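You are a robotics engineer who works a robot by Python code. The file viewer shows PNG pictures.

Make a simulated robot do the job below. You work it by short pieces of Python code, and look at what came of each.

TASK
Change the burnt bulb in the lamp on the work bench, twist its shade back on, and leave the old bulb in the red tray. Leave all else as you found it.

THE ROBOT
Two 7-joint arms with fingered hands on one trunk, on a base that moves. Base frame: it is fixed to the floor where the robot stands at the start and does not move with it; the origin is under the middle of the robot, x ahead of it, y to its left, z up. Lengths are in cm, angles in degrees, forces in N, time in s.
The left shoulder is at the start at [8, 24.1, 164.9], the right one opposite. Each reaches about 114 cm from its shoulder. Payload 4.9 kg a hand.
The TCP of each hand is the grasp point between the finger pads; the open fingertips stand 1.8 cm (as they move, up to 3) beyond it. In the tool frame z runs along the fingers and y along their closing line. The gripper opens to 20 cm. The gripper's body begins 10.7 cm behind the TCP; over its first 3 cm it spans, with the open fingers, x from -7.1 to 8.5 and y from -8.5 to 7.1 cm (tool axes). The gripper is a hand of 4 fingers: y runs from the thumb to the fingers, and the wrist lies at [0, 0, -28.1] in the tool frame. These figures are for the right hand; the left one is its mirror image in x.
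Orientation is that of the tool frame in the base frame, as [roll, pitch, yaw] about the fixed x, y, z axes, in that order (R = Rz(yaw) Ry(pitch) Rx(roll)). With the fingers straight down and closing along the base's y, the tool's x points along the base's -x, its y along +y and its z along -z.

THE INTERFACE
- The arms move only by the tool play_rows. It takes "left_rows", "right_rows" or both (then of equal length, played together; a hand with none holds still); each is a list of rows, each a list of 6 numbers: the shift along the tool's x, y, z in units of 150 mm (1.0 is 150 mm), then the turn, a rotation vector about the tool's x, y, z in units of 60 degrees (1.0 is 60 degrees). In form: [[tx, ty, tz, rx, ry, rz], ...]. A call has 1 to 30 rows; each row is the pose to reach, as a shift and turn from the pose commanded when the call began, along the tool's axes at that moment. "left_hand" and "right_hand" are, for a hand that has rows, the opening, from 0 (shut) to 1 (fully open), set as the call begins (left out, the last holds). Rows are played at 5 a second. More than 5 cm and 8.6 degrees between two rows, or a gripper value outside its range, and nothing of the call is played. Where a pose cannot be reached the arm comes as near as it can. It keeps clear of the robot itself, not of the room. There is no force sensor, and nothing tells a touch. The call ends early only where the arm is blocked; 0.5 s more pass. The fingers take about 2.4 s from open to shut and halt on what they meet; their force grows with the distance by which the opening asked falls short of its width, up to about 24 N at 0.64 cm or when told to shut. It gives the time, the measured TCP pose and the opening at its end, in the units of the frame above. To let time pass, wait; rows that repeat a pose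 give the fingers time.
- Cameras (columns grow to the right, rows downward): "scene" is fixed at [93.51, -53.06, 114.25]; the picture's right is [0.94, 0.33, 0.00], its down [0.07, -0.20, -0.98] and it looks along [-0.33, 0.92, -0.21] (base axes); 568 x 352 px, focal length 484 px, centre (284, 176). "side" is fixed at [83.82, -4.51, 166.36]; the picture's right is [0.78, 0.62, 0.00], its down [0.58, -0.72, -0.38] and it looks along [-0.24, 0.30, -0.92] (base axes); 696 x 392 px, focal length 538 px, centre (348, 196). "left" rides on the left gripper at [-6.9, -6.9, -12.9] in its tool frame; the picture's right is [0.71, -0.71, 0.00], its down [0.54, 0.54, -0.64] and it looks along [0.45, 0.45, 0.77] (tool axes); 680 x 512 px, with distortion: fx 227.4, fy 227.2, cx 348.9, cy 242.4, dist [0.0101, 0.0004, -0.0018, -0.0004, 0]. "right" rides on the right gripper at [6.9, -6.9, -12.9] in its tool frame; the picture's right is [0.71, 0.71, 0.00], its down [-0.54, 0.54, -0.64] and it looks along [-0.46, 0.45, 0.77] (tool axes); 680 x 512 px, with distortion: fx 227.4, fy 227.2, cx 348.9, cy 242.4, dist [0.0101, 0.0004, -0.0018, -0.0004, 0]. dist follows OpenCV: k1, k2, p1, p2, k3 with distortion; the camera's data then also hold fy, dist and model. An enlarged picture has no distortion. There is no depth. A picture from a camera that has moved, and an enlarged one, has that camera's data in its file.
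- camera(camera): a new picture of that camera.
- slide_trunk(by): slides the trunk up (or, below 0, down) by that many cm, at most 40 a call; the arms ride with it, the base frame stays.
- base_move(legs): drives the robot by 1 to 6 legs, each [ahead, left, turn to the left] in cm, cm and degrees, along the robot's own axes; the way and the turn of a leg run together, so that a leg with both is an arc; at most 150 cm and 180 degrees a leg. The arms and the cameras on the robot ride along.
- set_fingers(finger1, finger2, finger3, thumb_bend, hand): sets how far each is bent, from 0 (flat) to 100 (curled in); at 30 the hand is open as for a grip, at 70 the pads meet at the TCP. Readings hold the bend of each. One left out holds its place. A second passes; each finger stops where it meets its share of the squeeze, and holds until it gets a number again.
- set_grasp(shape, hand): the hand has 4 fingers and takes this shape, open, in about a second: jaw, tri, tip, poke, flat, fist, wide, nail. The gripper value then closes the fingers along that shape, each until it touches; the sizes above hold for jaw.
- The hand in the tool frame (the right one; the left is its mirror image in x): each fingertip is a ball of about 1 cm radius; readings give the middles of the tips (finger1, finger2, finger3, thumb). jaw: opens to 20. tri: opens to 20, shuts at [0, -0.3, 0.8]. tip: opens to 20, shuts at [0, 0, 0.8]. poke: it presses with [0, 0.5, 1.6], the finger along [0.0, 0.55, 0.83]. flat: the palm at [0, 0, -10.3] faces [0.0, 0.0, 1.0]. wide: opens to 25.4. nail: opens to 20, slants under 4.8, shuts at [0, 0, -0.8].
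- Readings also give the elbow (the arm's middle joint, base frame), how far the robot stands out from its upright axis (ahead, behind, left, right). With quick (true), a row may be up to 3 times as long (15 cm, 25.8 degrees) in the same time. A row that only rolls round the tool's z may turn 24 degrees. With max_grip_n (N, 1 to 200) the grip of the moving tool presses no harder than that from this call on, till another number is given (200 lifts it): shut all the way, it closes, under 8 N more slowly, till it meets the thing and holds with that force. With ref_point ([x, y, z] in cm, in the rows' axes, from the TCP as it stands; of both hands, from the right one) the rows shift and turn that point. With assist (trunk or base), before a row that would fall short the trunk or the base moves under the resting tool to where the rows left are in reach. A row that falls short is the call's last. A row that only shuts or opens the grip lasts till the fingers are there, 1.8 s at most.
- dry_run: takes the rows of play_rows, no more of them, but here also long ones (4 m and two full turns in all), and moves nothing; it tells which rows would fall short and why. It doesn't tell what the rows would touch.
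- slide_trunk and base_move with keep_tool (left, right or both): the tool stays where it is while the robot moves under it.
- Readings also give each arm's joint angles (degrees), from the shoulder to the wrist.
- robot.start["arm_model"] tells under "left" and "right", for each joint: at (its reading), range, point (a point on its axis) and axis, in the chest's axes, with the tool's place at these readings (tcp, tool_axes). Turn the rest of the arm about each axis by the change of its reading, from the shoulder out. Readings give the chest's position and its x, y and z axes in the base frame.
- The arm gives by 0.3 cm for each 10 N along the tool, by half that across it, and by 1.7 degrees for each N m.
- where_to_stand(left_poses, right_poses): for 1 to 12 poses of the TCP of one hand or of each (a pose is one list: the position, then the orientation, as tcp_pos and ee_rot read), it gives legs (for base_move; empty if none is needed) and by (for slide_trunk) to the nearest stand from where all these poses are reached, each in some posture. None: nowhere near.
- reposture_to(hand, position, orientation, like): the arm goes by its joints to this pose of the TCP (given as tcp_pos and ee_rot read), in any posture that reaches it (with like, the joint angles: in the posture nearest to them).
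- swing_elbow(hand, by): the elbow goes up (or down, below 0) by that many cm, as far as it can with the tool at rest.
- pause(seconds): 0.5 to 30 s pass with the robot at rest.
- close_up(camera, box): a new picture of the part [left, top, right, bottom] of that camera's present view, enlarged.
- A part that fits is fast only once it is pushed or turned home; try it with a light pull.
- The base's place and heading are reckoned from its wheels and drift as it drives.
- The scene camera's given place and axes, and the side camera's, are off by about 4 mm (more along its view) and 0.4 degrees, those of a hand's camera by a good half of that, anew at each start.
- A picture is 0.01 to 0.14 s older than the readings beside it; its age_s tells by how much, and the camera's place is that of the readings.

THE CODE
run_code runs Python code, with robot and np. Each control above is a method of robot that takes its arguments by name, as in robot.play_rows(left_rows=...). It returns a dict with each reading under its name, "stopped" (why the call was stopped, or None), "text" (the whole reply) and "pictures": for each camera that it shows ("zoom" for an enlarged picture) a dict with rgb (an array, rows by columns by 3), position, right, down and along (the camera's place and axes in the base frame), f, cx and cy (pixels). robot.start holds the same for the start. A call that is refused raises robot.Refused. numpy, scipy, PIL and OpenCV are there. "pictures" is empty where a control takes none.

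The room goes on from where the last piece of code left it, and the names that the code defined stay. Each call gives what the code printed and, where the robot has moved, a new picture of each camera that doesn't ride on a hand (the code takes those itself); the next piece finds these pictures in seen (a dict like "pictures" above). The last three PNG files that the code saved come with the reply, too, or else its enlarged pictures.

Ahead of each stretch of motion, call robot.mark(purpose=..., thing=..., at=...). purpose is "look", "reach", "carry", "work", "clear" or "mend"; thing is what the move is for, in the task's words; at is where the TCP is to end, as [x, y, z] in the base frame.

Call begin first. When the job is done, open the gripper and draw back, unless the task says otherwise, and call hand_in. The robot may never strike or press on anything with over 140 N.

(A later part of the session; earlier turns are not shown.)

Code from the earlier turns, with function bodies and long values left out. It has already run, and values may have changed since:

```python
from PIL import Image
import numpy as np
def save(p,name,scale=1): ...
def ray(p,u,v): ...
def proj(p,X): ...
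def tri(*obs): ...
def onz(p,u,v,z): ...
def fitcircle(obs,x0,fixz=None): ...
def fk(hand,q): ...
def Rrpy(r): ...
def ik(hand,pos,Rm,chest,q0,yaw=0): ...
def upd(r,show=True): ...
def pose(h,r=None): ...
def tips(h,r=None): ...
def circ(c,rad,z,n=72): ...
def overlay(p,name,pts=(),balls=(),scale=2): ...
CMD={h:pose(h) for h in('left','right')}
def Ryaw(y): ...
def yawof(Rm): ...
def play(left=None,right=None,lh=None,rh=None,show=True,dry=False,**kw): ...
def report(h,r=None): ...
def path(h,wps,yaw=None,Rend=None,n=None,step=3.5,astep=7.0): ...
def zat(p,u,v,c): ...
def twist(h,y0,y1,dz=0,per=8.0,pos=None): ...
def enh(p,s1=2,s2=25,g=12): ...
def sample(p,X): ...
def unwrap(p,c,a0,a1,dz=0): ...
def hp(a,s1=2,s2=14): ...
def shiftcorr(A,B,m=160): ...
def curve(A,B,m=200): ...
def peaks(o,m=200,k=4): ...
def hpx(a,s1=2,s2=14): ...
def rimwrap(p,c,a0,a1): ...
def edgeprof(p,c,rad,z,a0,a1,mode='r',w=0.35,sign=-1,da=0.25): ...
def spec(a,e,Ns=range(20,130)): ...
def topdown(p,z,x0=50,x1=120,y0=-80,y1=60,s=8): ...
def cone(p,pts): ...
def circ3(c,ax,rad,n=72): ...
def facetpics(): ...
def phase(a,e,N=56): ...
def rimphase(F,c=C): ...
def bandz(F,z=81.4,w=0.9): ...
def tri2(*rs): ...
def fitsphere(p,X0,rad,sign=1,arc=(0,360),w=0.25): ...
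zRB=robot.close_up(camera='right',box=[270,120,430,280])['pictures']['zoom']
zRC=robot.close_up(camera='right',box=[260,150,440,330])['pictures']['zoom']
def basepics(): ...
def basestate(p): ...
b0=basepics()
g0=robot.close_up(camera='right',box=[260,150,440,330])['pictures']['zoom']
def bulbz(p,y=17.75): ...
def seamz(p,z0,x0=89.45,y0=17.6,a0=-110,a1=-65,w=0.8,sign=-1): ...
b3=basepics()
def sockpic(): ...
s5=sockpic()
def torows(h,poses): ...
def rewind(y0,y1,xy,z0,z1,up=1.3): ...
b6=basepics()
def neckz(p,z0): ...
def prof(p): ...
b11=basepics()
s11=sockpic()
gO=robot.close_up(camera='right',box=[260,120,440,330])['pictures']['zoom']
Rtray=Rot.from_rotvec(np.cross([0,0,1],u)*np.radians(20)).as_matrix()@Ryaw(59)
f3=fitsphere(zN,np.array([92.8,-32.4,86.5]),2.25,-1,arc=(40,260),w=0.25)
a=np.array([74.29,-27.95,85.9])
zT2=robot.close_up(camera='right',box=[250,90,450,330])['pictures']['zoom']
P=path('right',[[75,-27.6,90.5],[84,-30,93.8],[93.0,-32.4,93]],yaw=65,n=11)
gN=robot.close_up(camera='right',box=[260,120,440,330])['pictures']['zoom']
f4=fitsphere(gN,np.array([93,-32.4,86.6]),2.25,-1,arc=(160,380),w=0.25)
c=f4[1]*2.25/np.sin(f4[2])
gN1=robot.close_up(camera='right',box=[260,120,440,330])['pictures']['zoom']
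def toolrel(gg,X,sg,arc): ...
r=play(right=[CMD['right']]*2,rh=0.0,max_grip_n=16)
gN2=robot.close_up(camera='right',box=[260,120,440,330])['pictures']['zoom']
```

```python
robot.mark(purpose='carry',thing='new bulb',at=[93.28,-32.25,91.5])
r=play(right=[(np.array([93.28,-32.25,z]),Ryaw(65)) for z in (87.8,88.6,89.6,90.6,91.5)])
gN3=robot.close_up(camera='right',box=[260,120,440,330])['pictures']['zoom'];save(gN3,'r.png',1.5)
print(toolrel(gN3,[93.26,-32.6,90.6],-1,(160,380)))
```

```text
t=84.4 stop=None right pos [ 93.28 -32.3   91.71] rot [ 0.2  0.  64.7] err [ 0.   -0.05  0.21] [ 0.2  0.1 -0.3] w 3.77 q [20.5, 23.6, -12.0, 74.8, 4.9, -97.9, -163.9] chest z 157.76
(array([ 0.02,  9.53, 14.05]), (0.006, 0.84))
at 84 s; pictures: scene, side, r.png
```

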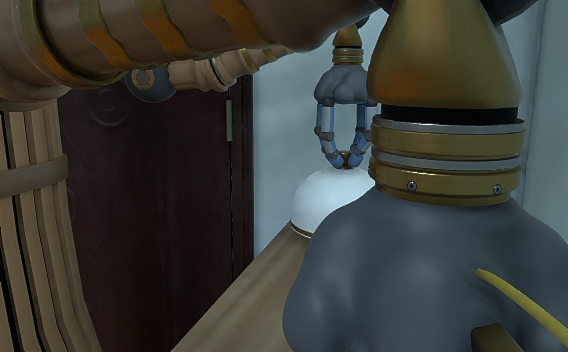

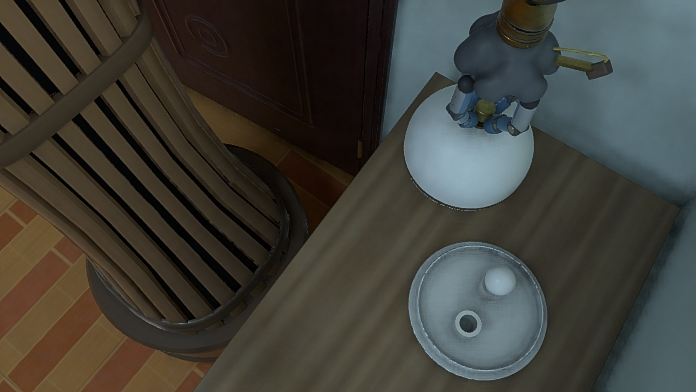

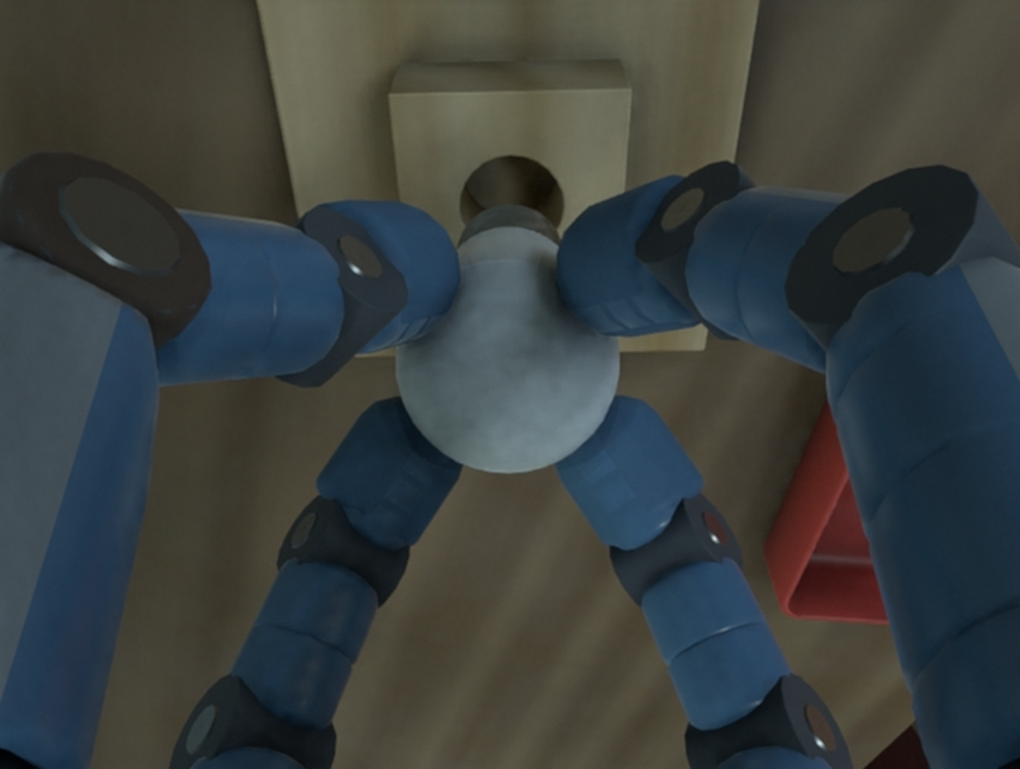

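```python
P=path('right',[[92.3,-20,94],[90,9,93.5],[89.55,17.68,90.6]],yaw=118,n=17)
play(right=P,dry=True)
robot.mark(purpose='carry',thing='new bulb to the lamp socket',at=[89.55,17.68,88])
r=play(right=P)
gS=robot.close_up(camera='right',box=[300,140,400,290])['pictures']['zoom'];save(gS,'r.png',1.5)
zS1=robot.close_up(camera='scene',box=[380,225,450,310])['pictures']['zoom']
Image.fromarray(np.clip(zS1['rgb']*1.3,0,255).astype(np.uint8)).resize((1420,880),Image.LANCZOS).save('a.png')
print(toolrel(gS,pose('right')[0]-[0,0,1.1],0,(200,340)))
```

```text
every row is in reach
right fingertips at the last pose, as now bent (base frame): [[90.8, 15.4, 90.0], [87.1, 16.4, 90.0], [88.2, 20.2, 90.0], [91.9, 19.0, 90.1]]
t=88.5 stop=None right pos [89.51 17.75 90.79] rot [1.00e-01 1.00e-01 1.18e+02] err [-0.04  0.07  0.19] [-0.   0.1  0. ] w 3.8 q [-16.0, 33.4, -30.1, 61.2, 15.9, -90.9, -166.3] chest z 157.83
(array([ 0.05,  9.56, 14.09]), (0.007, 0.83))
at 89 s; pictures: scene, side, r.png, a.png
```

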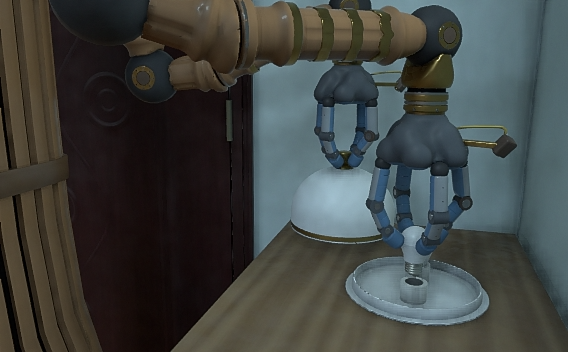

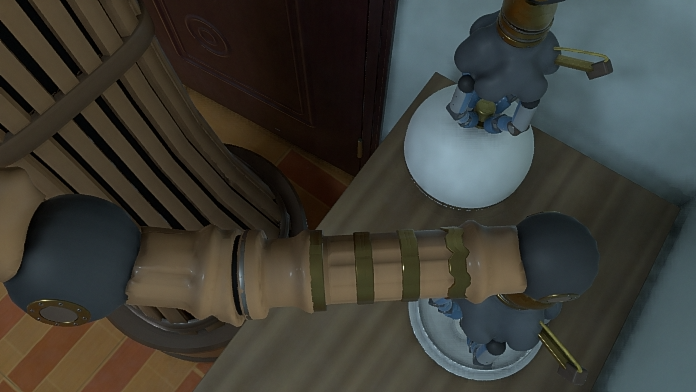

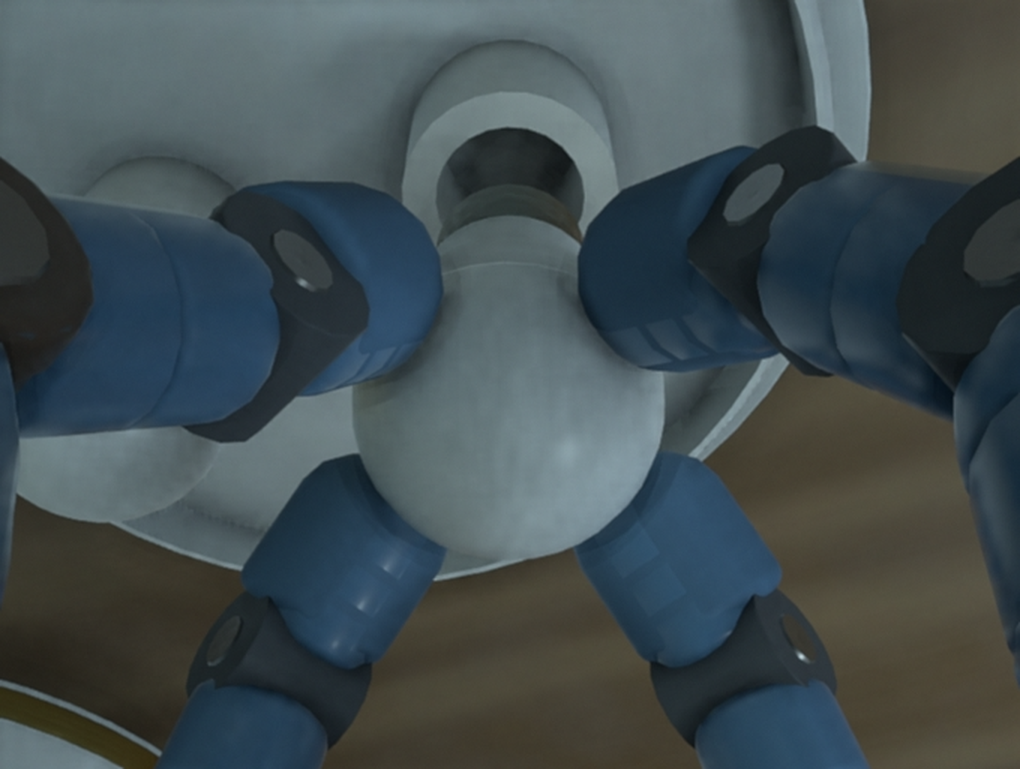

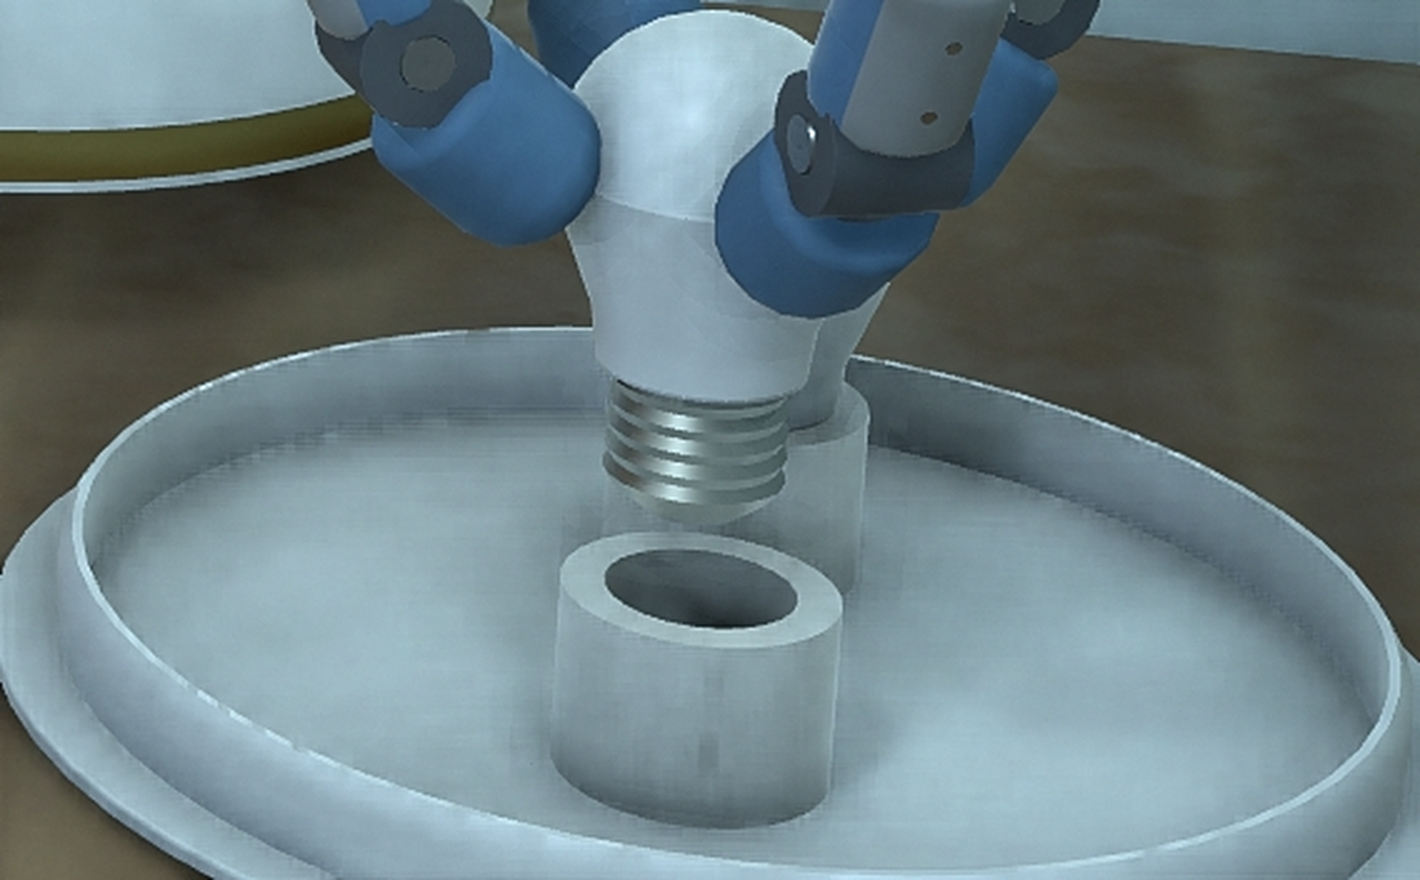

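```python
r=play(right=[(np.array([89.7,17.65,z]),Ryaw(118)) for z in (90.1,89.4,88.7,88.1,87.7,87.55)])
c0=basepics();print(basestate(c0));t0=sockpic()
Image.fromarray(np.clip(np.hstack([s11['rgb'],t0['rgb']])*1.4,0,255).astype(np.uint8)).resize((1700,527),Image.LANCZOS).save('a.png')
gS=robot.close_up(camera='right',box=[300,140,400,290])['pictures']['zoom'];save(gS,'r.png',1.2)
print(toolrel(gS,pose('right')[0]-[0,0,1.1],0,(200,340)))
```

```text
t=90.2 stop=None right pos [89.79 17.69 88.07] rot [1.000e-01 2.000e-01 1.181e+02] err [0.09 0.04 0.52] [-0.1  0.2  0.1] w 3.82 q [-16.9, 34.3, -30.1, 55.7, 16.4, -86.6, -166.9] chest z 157.82
[-0.019, array([-0.0009, -0.02  ]), (0.0038, 3.48), array([89.45, 24.9 , 85.9 ])]
(array([ 0.1 ,  9.54, 14.02]), (0.006, 0.91))
at 90 s; pictures: scene, side, a.png, r.png
```

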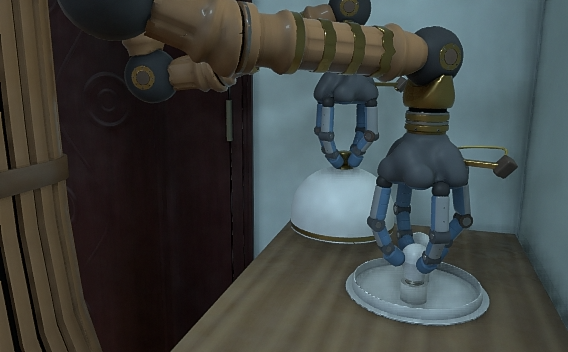

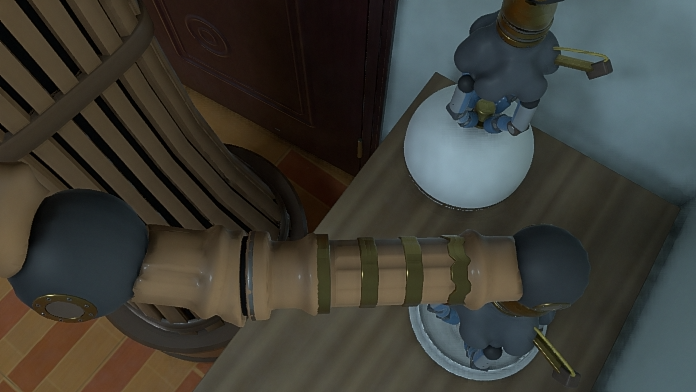

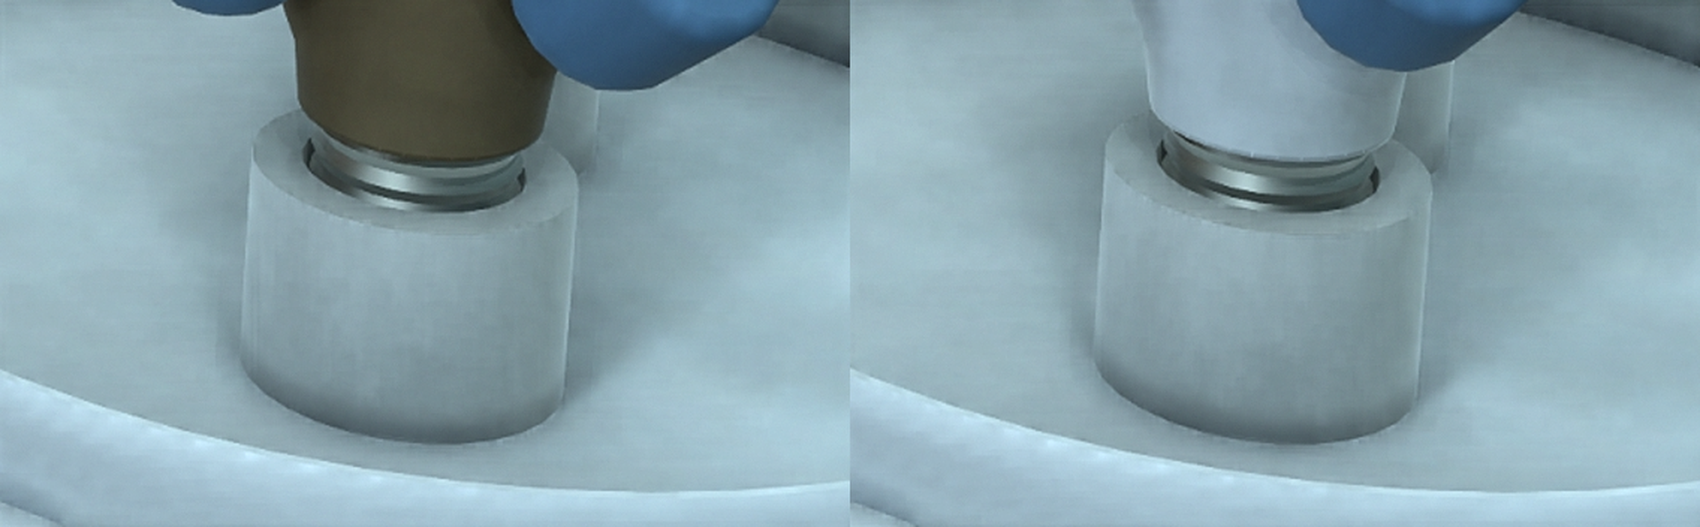

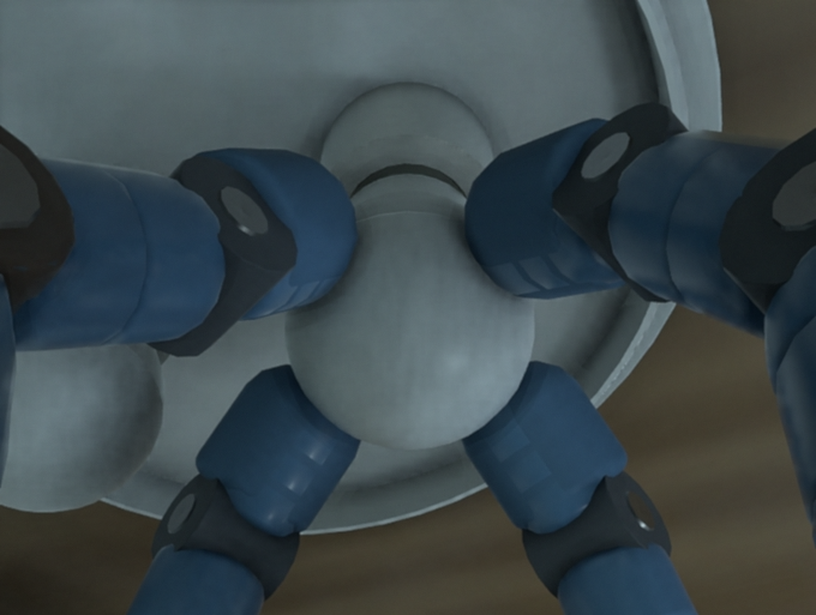

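```python
P=twist('right',118,-228,per=16,pos=[89.66,17.68,87.6],dz=-0.32)
play(right=P,dry=True)
robot.mark(purpose='work',thing='new bulb',at=[89.66,17.68,87.5])
r=play(right=P)
print(r['right_fingertips'])
c1=basepics();print(basestate(c1));t1=sockpic()
Image.fromarray(np.clip(np.hstack([s5['rgb'],t1['rgb']])*1.4,0,255).astype(np.uint8)).resize((1700,527),Image.LANCZOS).save('a.png')
```

```text
every row is in reach
right fingertips at the last pose, as now bent (base frame): [[91.4, 15.7, 86.7], [87.6, 15.9, 86.7], [87.7, 19.7, 86.7], [91.6, 19.5, 86.9]]
t=95.1 stop=None right pos [89.81 17.73 87.69] rot [1.000e-01 1.000e-01 1.321e+02] err [0.15 0.05 0.41] [-0.1  0.1  0.1] w 3.8 q [-48.6, 34.4, 32.5, 55.5, -17.7, -85.5, 159.9] chest z 157.88
[[2.71, 0.08, 0.8], [-0.07, 2.83, 0.73], [-2.84, 0.11, 0.8], [-0.04, -2.63, 0.72]]
[-0.016, array([-0.0009, -0.0164]), (0.0042, 3.58), array([89.44, 24.9 , 85.79])]
at 95 s; pictures: scene, side, a.png
```

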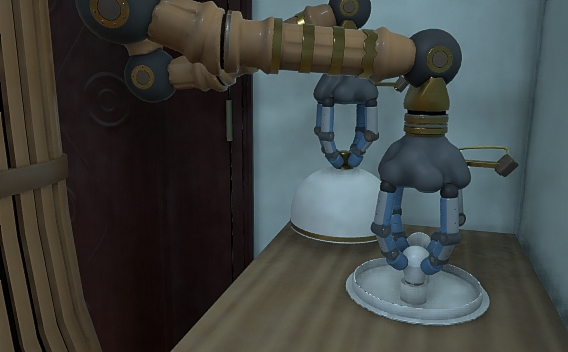

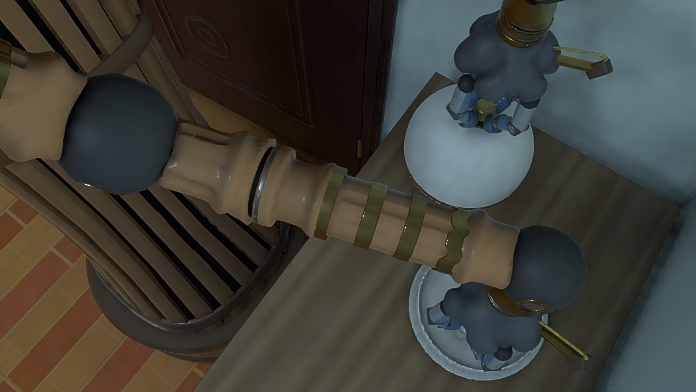

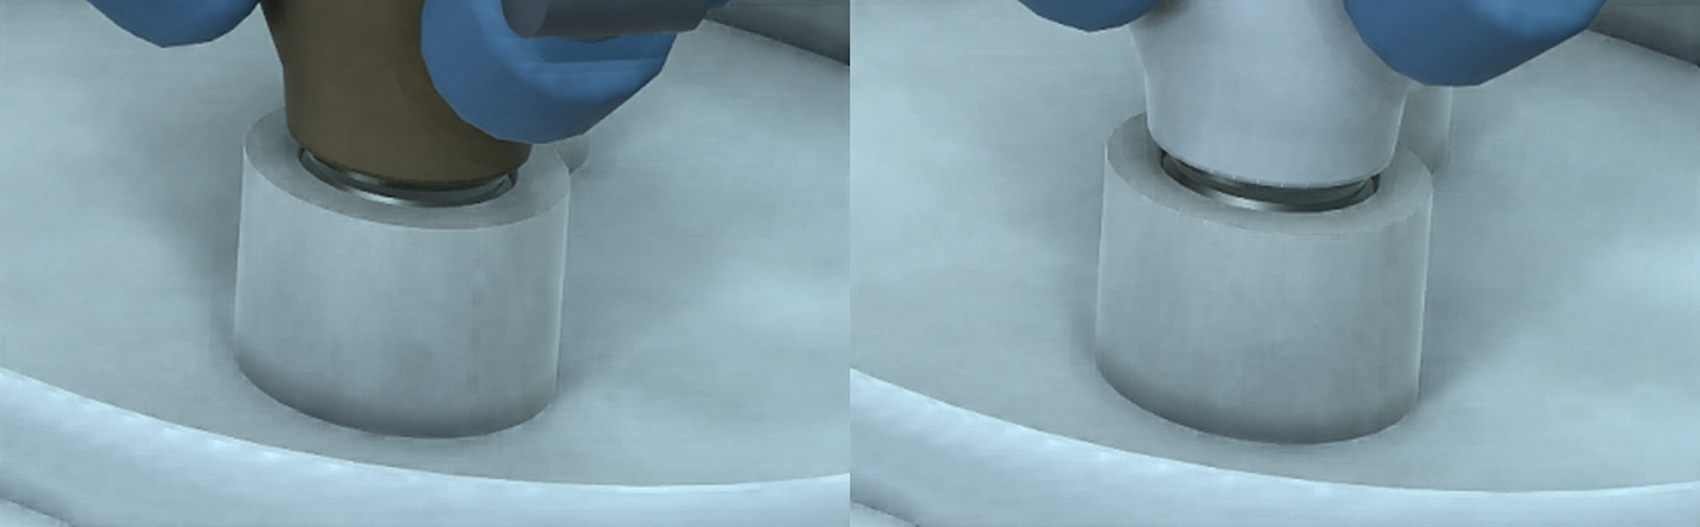

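```python
def zprofile(p,rad,z0,z1,a0=-105,a1=-70,c=(89.43,17.6)):
    a=np.radians(np.arange(a0,a1,1.));zs=np.arange(z0,z1,0.005)
    X=np.array([[[c[0]+rad*np.cos(x),c[1]+rad*np.sin(x),z] for x in a] for z in zs])
    from scipy.ndimage import gaussian_filter1d
    I=sample(p,X).mean(1);return zs,gaussian_filter1d(I,3,order=1)
def neck(p,white):
    zs,g=zprofile(p,1.5,82.8,84.0);return round(float(zs[np.argmax(g)]),3)
def seam2(p,z0,sg=1):
    zs,g=zprofile(p,2.25,z0-0.3,z0+0.3,-100,-75);return round(float(zs[np.argmax(sg*g)]),3)
print('new neck',neck(t0,1),neck(t1,1),'seam',seam2(c1,86.35),'old seams',seam2(b0,86,-1),seam2(b6,86.3,-1),seam2(b11,86.7,-1))
def top(p,z0,sg):
    f=fitsphere(p,np.array([89.45,17.6,z0]),2.25,sg,arc=(60,120),w=0.15);return f
Image.fromarray(np.clip(np.hstack([b0['rgb'][:220,170:400],b6['rgb'][:220,170:400],c1['rgb'][:220,170:400]])*1.3,0,255).astype(np.uint8)).resize((1725,550),Image.LANCZOS).save('a.png')
play(right=twist('right',-228,-242,per=7),dry=True)
```

```text
new neck 83.21 83.32 seam 86.275 old seams 85.955 86.295 86.675
every row is in reach
right fingertips at the last pose, as now bent (base frame): [[90.8, 15.3, 86.7], [87.2, 16.4, 86.8], [88.2, 20.2, 86.7], [91.9, 19.0, 86.8]]
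at 95 s; pictures: scene, side, a.png
```

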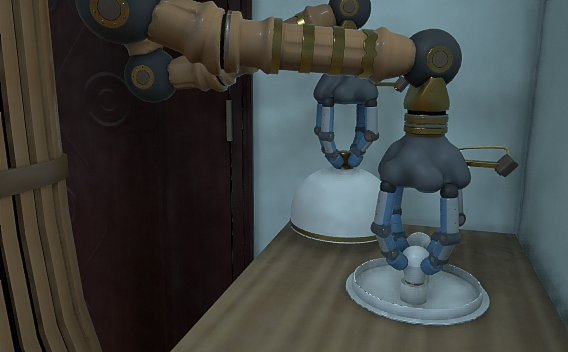

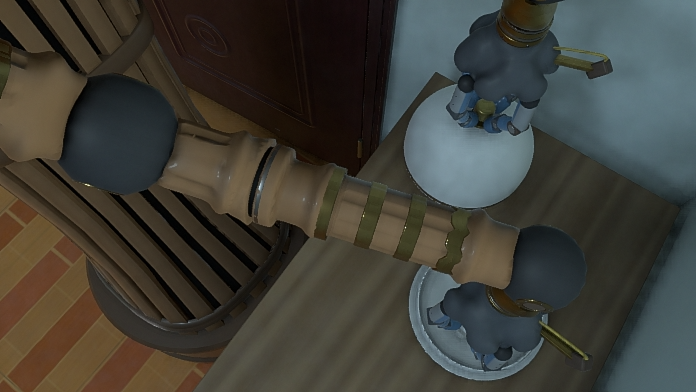

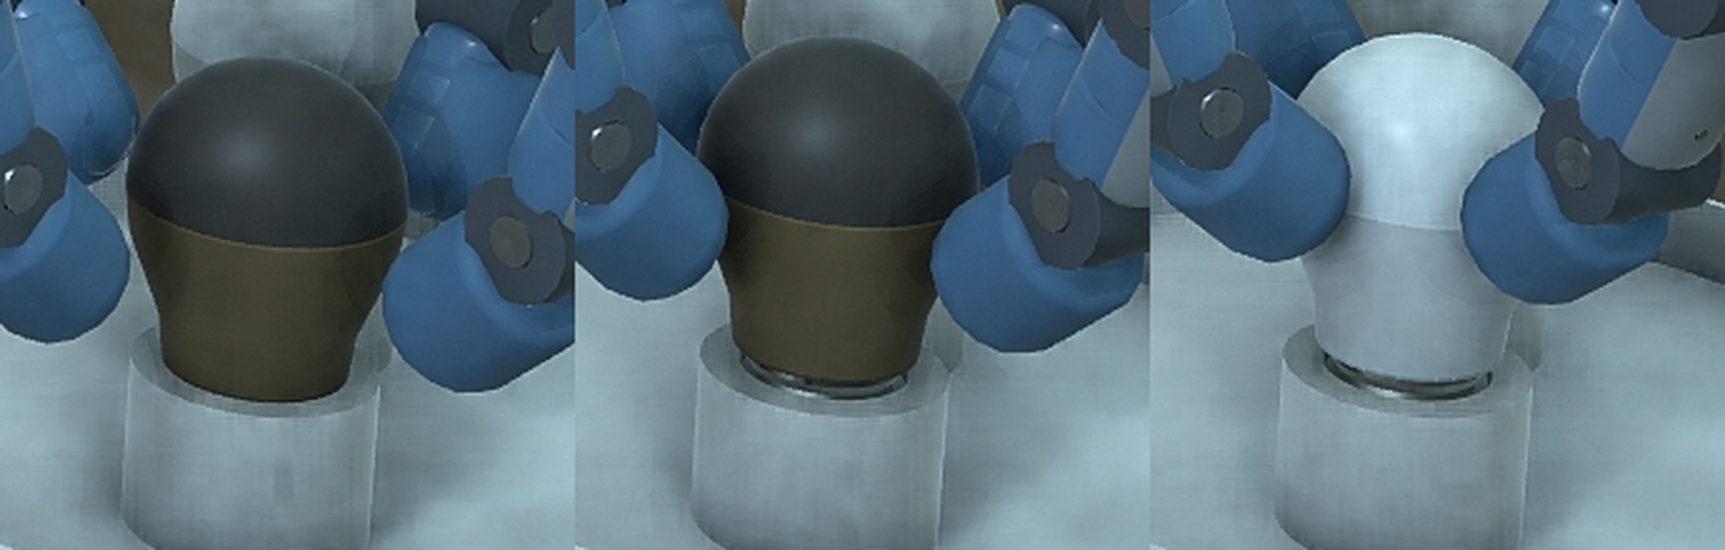

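```python
robot.mark(purpose='work',thing='new bulb (new hold to screw further)',at=[89.66,17.68,87.6])
P=rewind(-228,121,[89.66,17.68],87.45,87.45,up=1.0)
play(right=P,dry=True)
r=play(right=P,rh=0.27)
gS=robot.close_up(camera='right',box=[300,140,400,290])['pictures']['zoom']
print(toolrel(gS,pose('right')[0]-[0,0,1.1],0,(200,340)))
r=play(right=[CMD['right']]*2,rh=0.0,max_grip_n=16)
robot.mark(purpose='work',thing='new bulb',at=[89.66,17.68,87.3])
r=play(right=[(np.array([89.66,17.68,87.25]),Ryaw(121))]+twist('right',121,-135,per=16,pos=[89.66,17.68,87.25],dz=-0.28))
print(r['right_fingertips'])
c2=basepics();print(basestate(c2),seam2(c2,86.05));t2=sockpic()
Image.fromarray(np.clip(np.hstack([b0['rgb'][:220,170:400],b3['rgb'][:220,170:400],c2['rgb'][:220,170:400]])*1.3,0,255).astype(np.uint8)).resize((1725,550),Image.LANCZOS).save('a.png')
```

```text
every row is in reach
right fingertips at the last pose, as now bent (base frame): [[90.9, 15.4, 86.9], [87.2, 16.3, 87.0], [88.1, 20.1, 86.9], [91.9, 19.1, 87.0]]
t=100.6 stop=None right pos [89.66 17.69 87.67] rot [  0.4   0.2 121.1] err [0.   0.01 0.22] [0.  0.4 0.1] w 5.45 q [-16.4, 34.2, -31.2, 55.5, 17.2, -85.8, -169.7] chest z 157.93
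(array([-0.12, 15.09, 19.08]), (0.064, 0.86))
t=101.9 stop=None right pos [89.68 17.68 87.65] rot [  0.4   0.2 121.1] err [0.02 0.   0.2 ] [0.  0.4 0.1] w 4.13 q [-16.4, 34.2, -31.2, 55.4, 17.2, -85.8, -169.8] chest z 157.93
t=105.8 stop=None right pos [89.67 17.8  87.28] rot [  -0.5    0.2 -135.6] err [0.01 0.12 0.31] [ 0.   0.4 -0.6] w 4.23 q [-40.2, 32.6, 15.5, 54.8, -8.1, -86.5, 72.7] chest z 157.85
[[2.77, -0.01, 0.69], [0.1, 2.75, 0.64], [-2.86, 0.01, 0.69], [0.01, -2.85, 0.7]]
[-0.016, array([-0.001 , -0.0171]), (0.0041, 3.56), array([89.44, 24.9 , 85.75])] 86.02
at 106 s; pictures: scene, side, a.png
```

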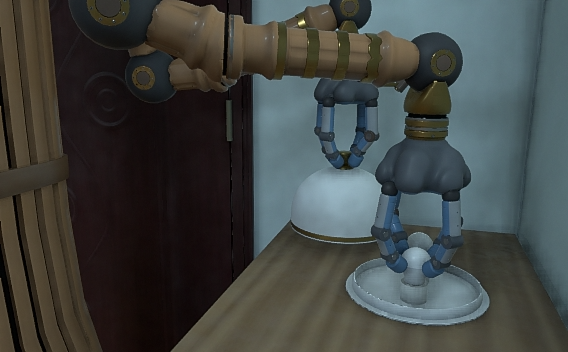

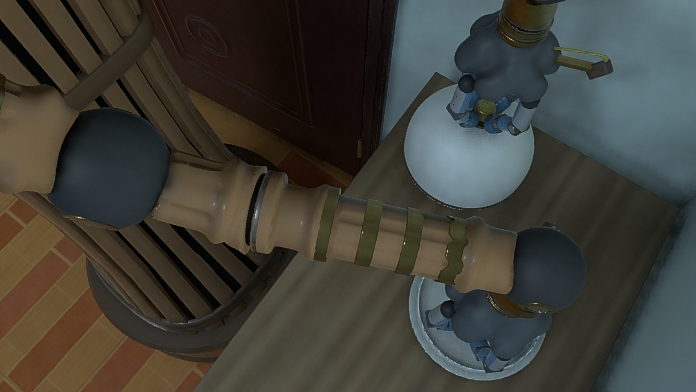

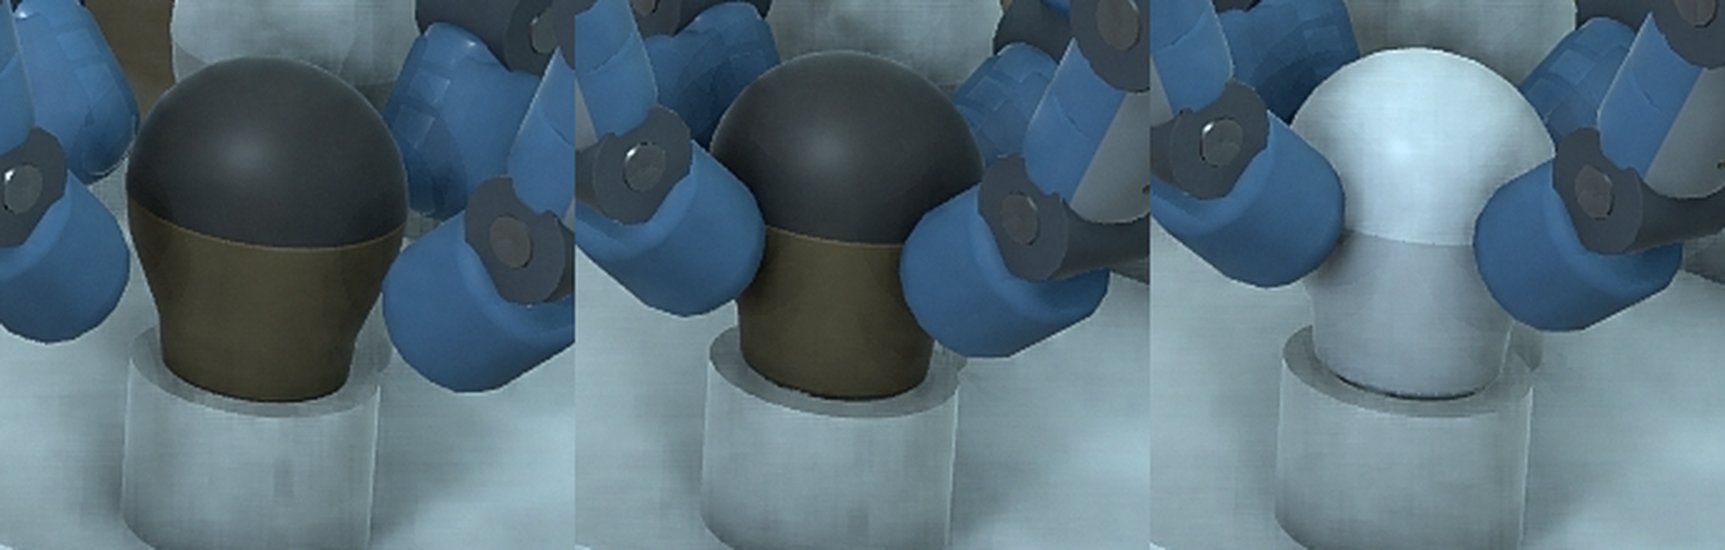

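```python
r=play(right=twist('right',-135,-225,per=15,pos=[89.66,17.68,86.95],dz=-0.1))
print(r['right_fingertips'])
c3=basepics();print(basestate(c3),seam2(c3,86.0))
def bulbfacets():
    return robot.close_up(camera='scene',box=[392,244,438,290])['pictures']['zoom']
t3=bulbfacets();save(t3,'a.png',2)
```

```text
t=107.5 stop=None right pos [89.64 17.73 87.27] rot [ -0.   -0.  134.8] err [-0.02  0.05  0.42] [ 0.  -0.  -0.2] w 4.21 q [-48.1, 33.9, 31.5, 55.5, -16.9, -85.2, 157.5] chest z 157.84
[[2.8, -0.2, 0.71], [0.1, 2.75, 0.64], [-2.86, 0.01, 0.69], [0.01, -2.85, 0.7]]
[-0.017, array([-0.001 , -0.0178]), (0.0041, 3.48), array([89.43, 24.9 , 85.75])] 85.925
at 107 s; pictures: scene, side, a.png
```

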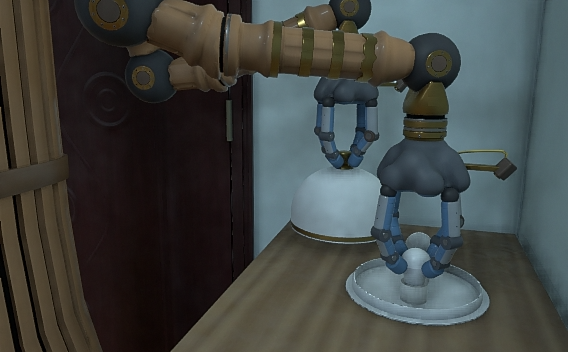

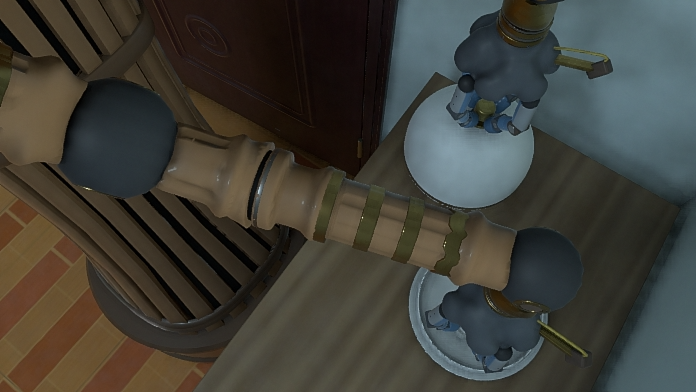

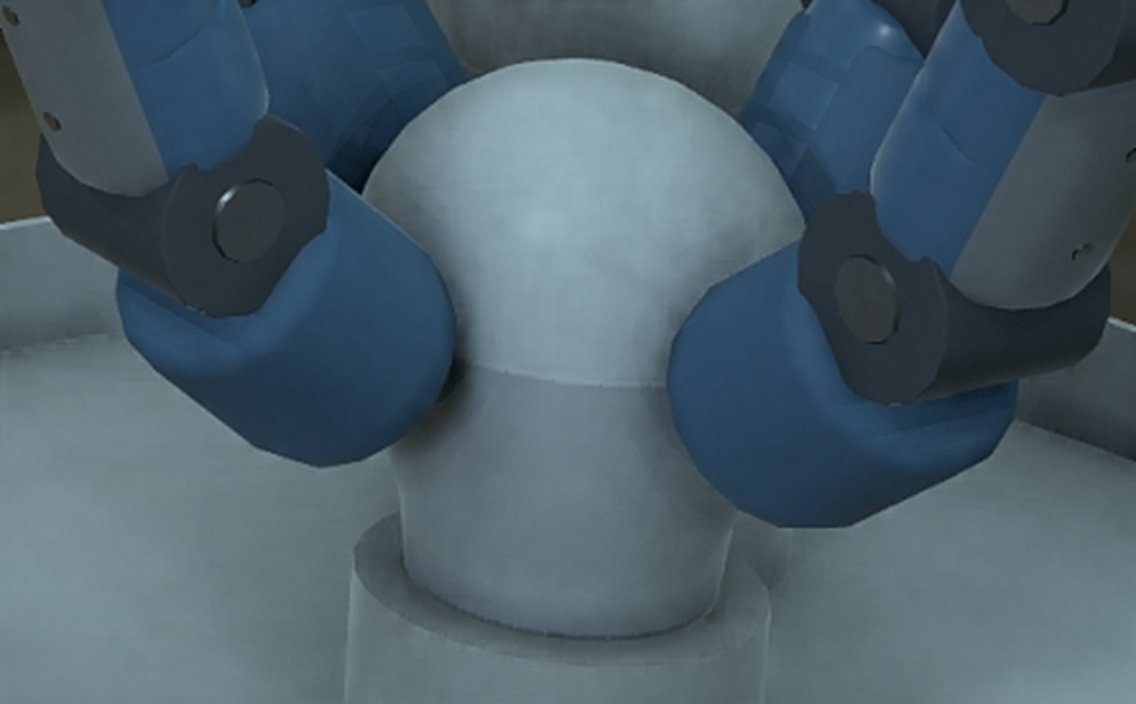

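```python
robot.mark(purpose='work',thing='new bulb (new hold to tighten)',at=[89.66,17.68,87.1])
r=play(right=rewind(-225,-112,[89.66,17.68],87.05,86.95,up=0.9),rh=0.27)
r=play(right=[CMD['right']]*2,rh=0.0,max_grip_n=18)
h0=robot.close_up(camera='right',box=[280,160,420,320])['pictures']['zoom'];print(r['right_fingertips'])
robot.mark(purpose='work',thing='new bulb',at=[89.66,17.68,86.9])
pz=np.array([89.66,17.68,86.55])
r=play(right=[(pz,Ryaw(-112))]+twist('right',-112,-150,per=7,pos=pz))
print(r['right_fingertips'])
h1=robot.close_up(camera='right',box=[280,160,420,320])['pictures']['zoom']
c4=basepics();print(basestate(c4),seam2(c4,86.0));t4=bulbfacets()
Image.fromarray(np.hstack([h0['rgb'],h1['rgb']])).save('r.png')
Image.fromarray(np.clip(np.hstack([t3['rgb'],t4['rgb']])*1.3,0,255).astype(np.uint8)).resize((1700,527),Image.LANCZOS).save('a.png')
```

```text
t=110.2 stop=None right pos [89.6  17.7  87.23] rot [-4.000e-01 -1.000e-01 -1.121e+02] err [-0.06  0.02  0.28] [-0.2  0.2 -0.1] w 5.41 q [-38.6, 31.9, 12.1, 55.2, -6.5, -86.6, 50.5] chest z 157.87
t=111.5 stop=None right pos [89.57 17.77 87.03] rot [  -0.    -0.2 -112.2] err [-0.09  0.09  0.08] [-0.1 -0.1 -0.2] w 4.1 q [-38.6, 31.8, 12.1, 55.4, -6.5, -86.5, 50.6] chest z 157.87
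[[2.92, 0.05, 0.77], [-0.02, 2.9, 0.77], [-2.8, 0.03, 0.7], [-0.02, -2.87, 0.87]]
t=113.4 stop=None right pos [89.56 17.75 86.97] rot [-6.000e-01  1.000e-01 -1.491e+02] err [-0.1   0.07  0.42] [-0.   0.4  0.9] w 4.18 q [-41.6, 33.0, 18.6, 54.0, -9.8, -85.9, 85.3] chest z 157.85
[[2.88, -0.25, 0.68], [0.25, 2.8, 0.72], [-2.79, 0.3, 0.71], [-0.05, -2.85, 0.75]]
[-0.017, array([-0.001 , -0.0179]), (0.0042, 3.5), array([89.45, 24.9 , 85.92])] 85.895
at 113 s; pictures: scene, side, r.png, a.png
```

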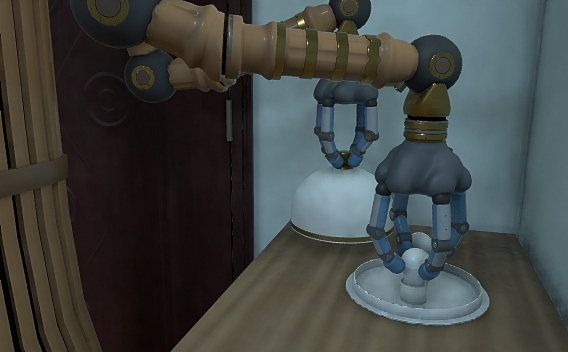

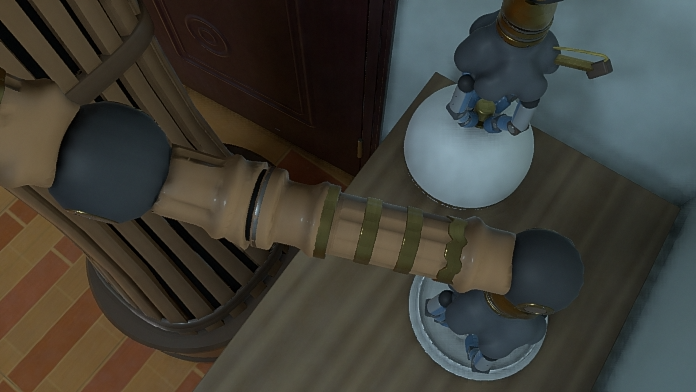

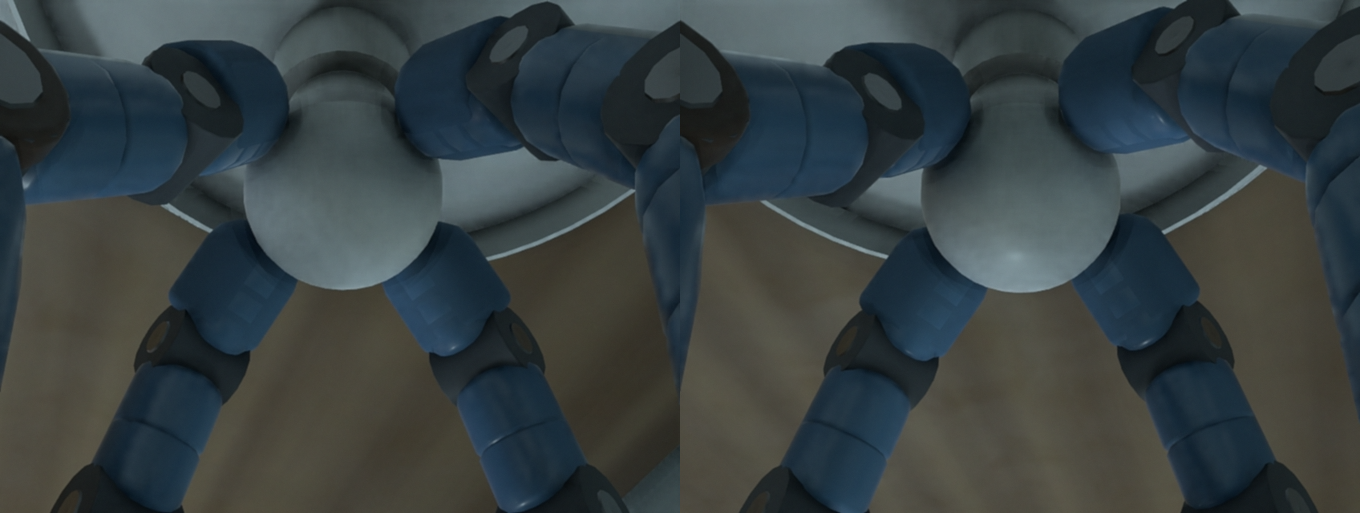

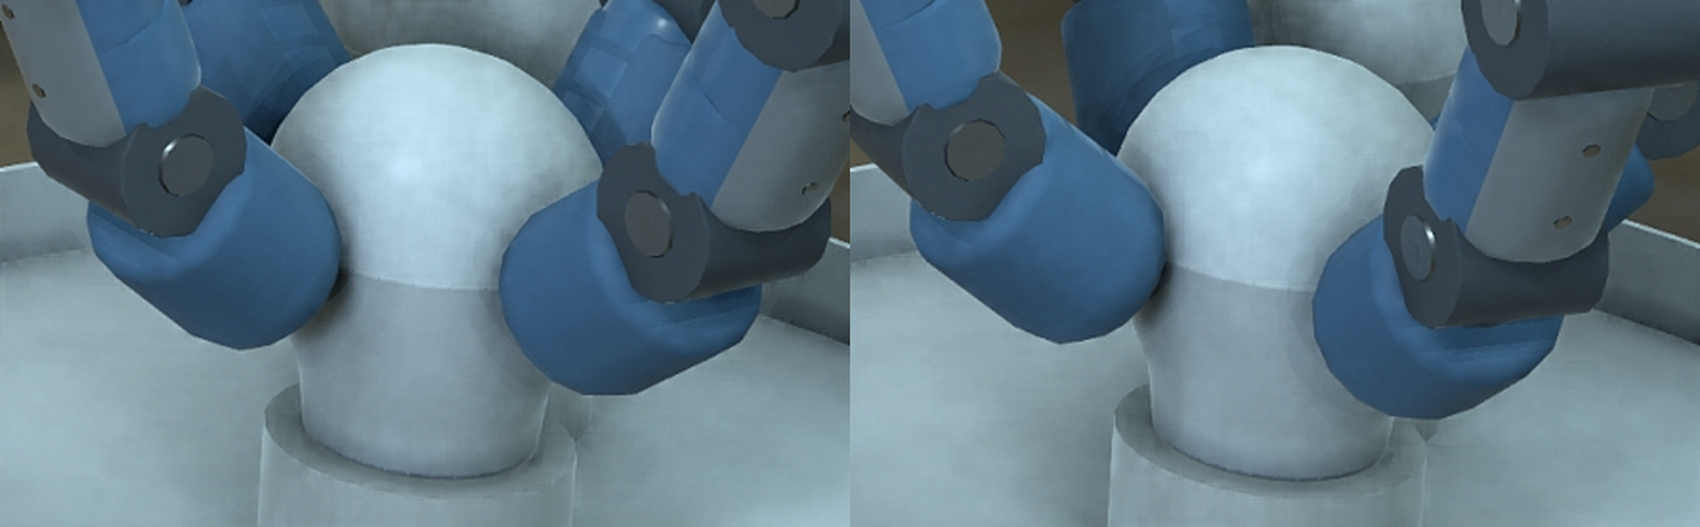

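```python
robot.mark(purpose='clear',thing='new bulb',at=[89.66,17.68,95])
r=play(right=[(np.array([89.66,17.68,86.9]),Ryaw(-148))]*2,rh=0.29)
r=robot.slide_trunk(by=8);upd(r,False)
for h in CMD: CMD[h]=(CMD[h][0]+[0,0,8],CMD[h][1]);report(h)
c5=basepics();print(basestate(c5),seam2(c5,86.0))
zb2=robot.close_up(camera='scene',box=[375,225,455,315])['pictures']['zoom'];save(zb2,'a.png',2)
PR=path('right',[[86,6,98.5],[73,-18,100]],n=14)
PL=path('left',[[80,33.5,106.8],[89.45,21.6,106]],n=14)
play(left=PL,right=PR,dry=True)
print(min(np.linalg.norm(a[0][:2]-b[0][:2]) for a,b in zip(PL,PR)))
```

```text
t=114.3 stop=None right pos [89.68 17.76 87.09] rot [  -0.4    0.  -147.9] err [0.02 0.08 0.19] [-0.1  0.3  0.1] w 5.23 q [-41.6, 32.7, 18.3, 54.7, -9.7, -86.1, 84.3] chest z 157.97
t=115.8 stop=None left pos [ 72.97  41.56 105.59] rot [ 0.2  0.1 67.4] err [-0.03  0.06  0.09] [ 0.1  0.2 -0.1] w 2.27 q [-52.6, -3.9, 66.0, 115.2, 3.6, -113.6, 146.0] chest z 165.92
t=115.8 stop=None right pos [89.59 17.7  94.99] rot [-3.00e-01  1.00e-01 -1.48e+02] err [-0.07  0.02  0.09] [-0.   0.2 -0. ] w 5.85 q [-41.8, 32.7, 18.8, 54.7, -9.9, -86.1, 84.2] chest z 165.92
[-0.016, array([-0.001 , -0.0169]), (0.004, 3.57), array([89.44, 24.9 , 85.82])] 85.9
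every row is in reach
left fingertips at the last pose, as now bent (base frame): [[90.3, 23.6, 105.2], [87.5, 22.4, 105.2], [88.7, 19.7, 105.2], [91.4, 20.8, 105.2]]
right fingertips at the last pose, as now bent (base frame): [[76.1, -15.8, 99.5], [75.0, -21.2, 99.4], [69.7, -20.0, 99.5], [71.0, -14.7, 99.5]]
29.08180290224459
at 116 s; pictures: scene, side, a.png
```

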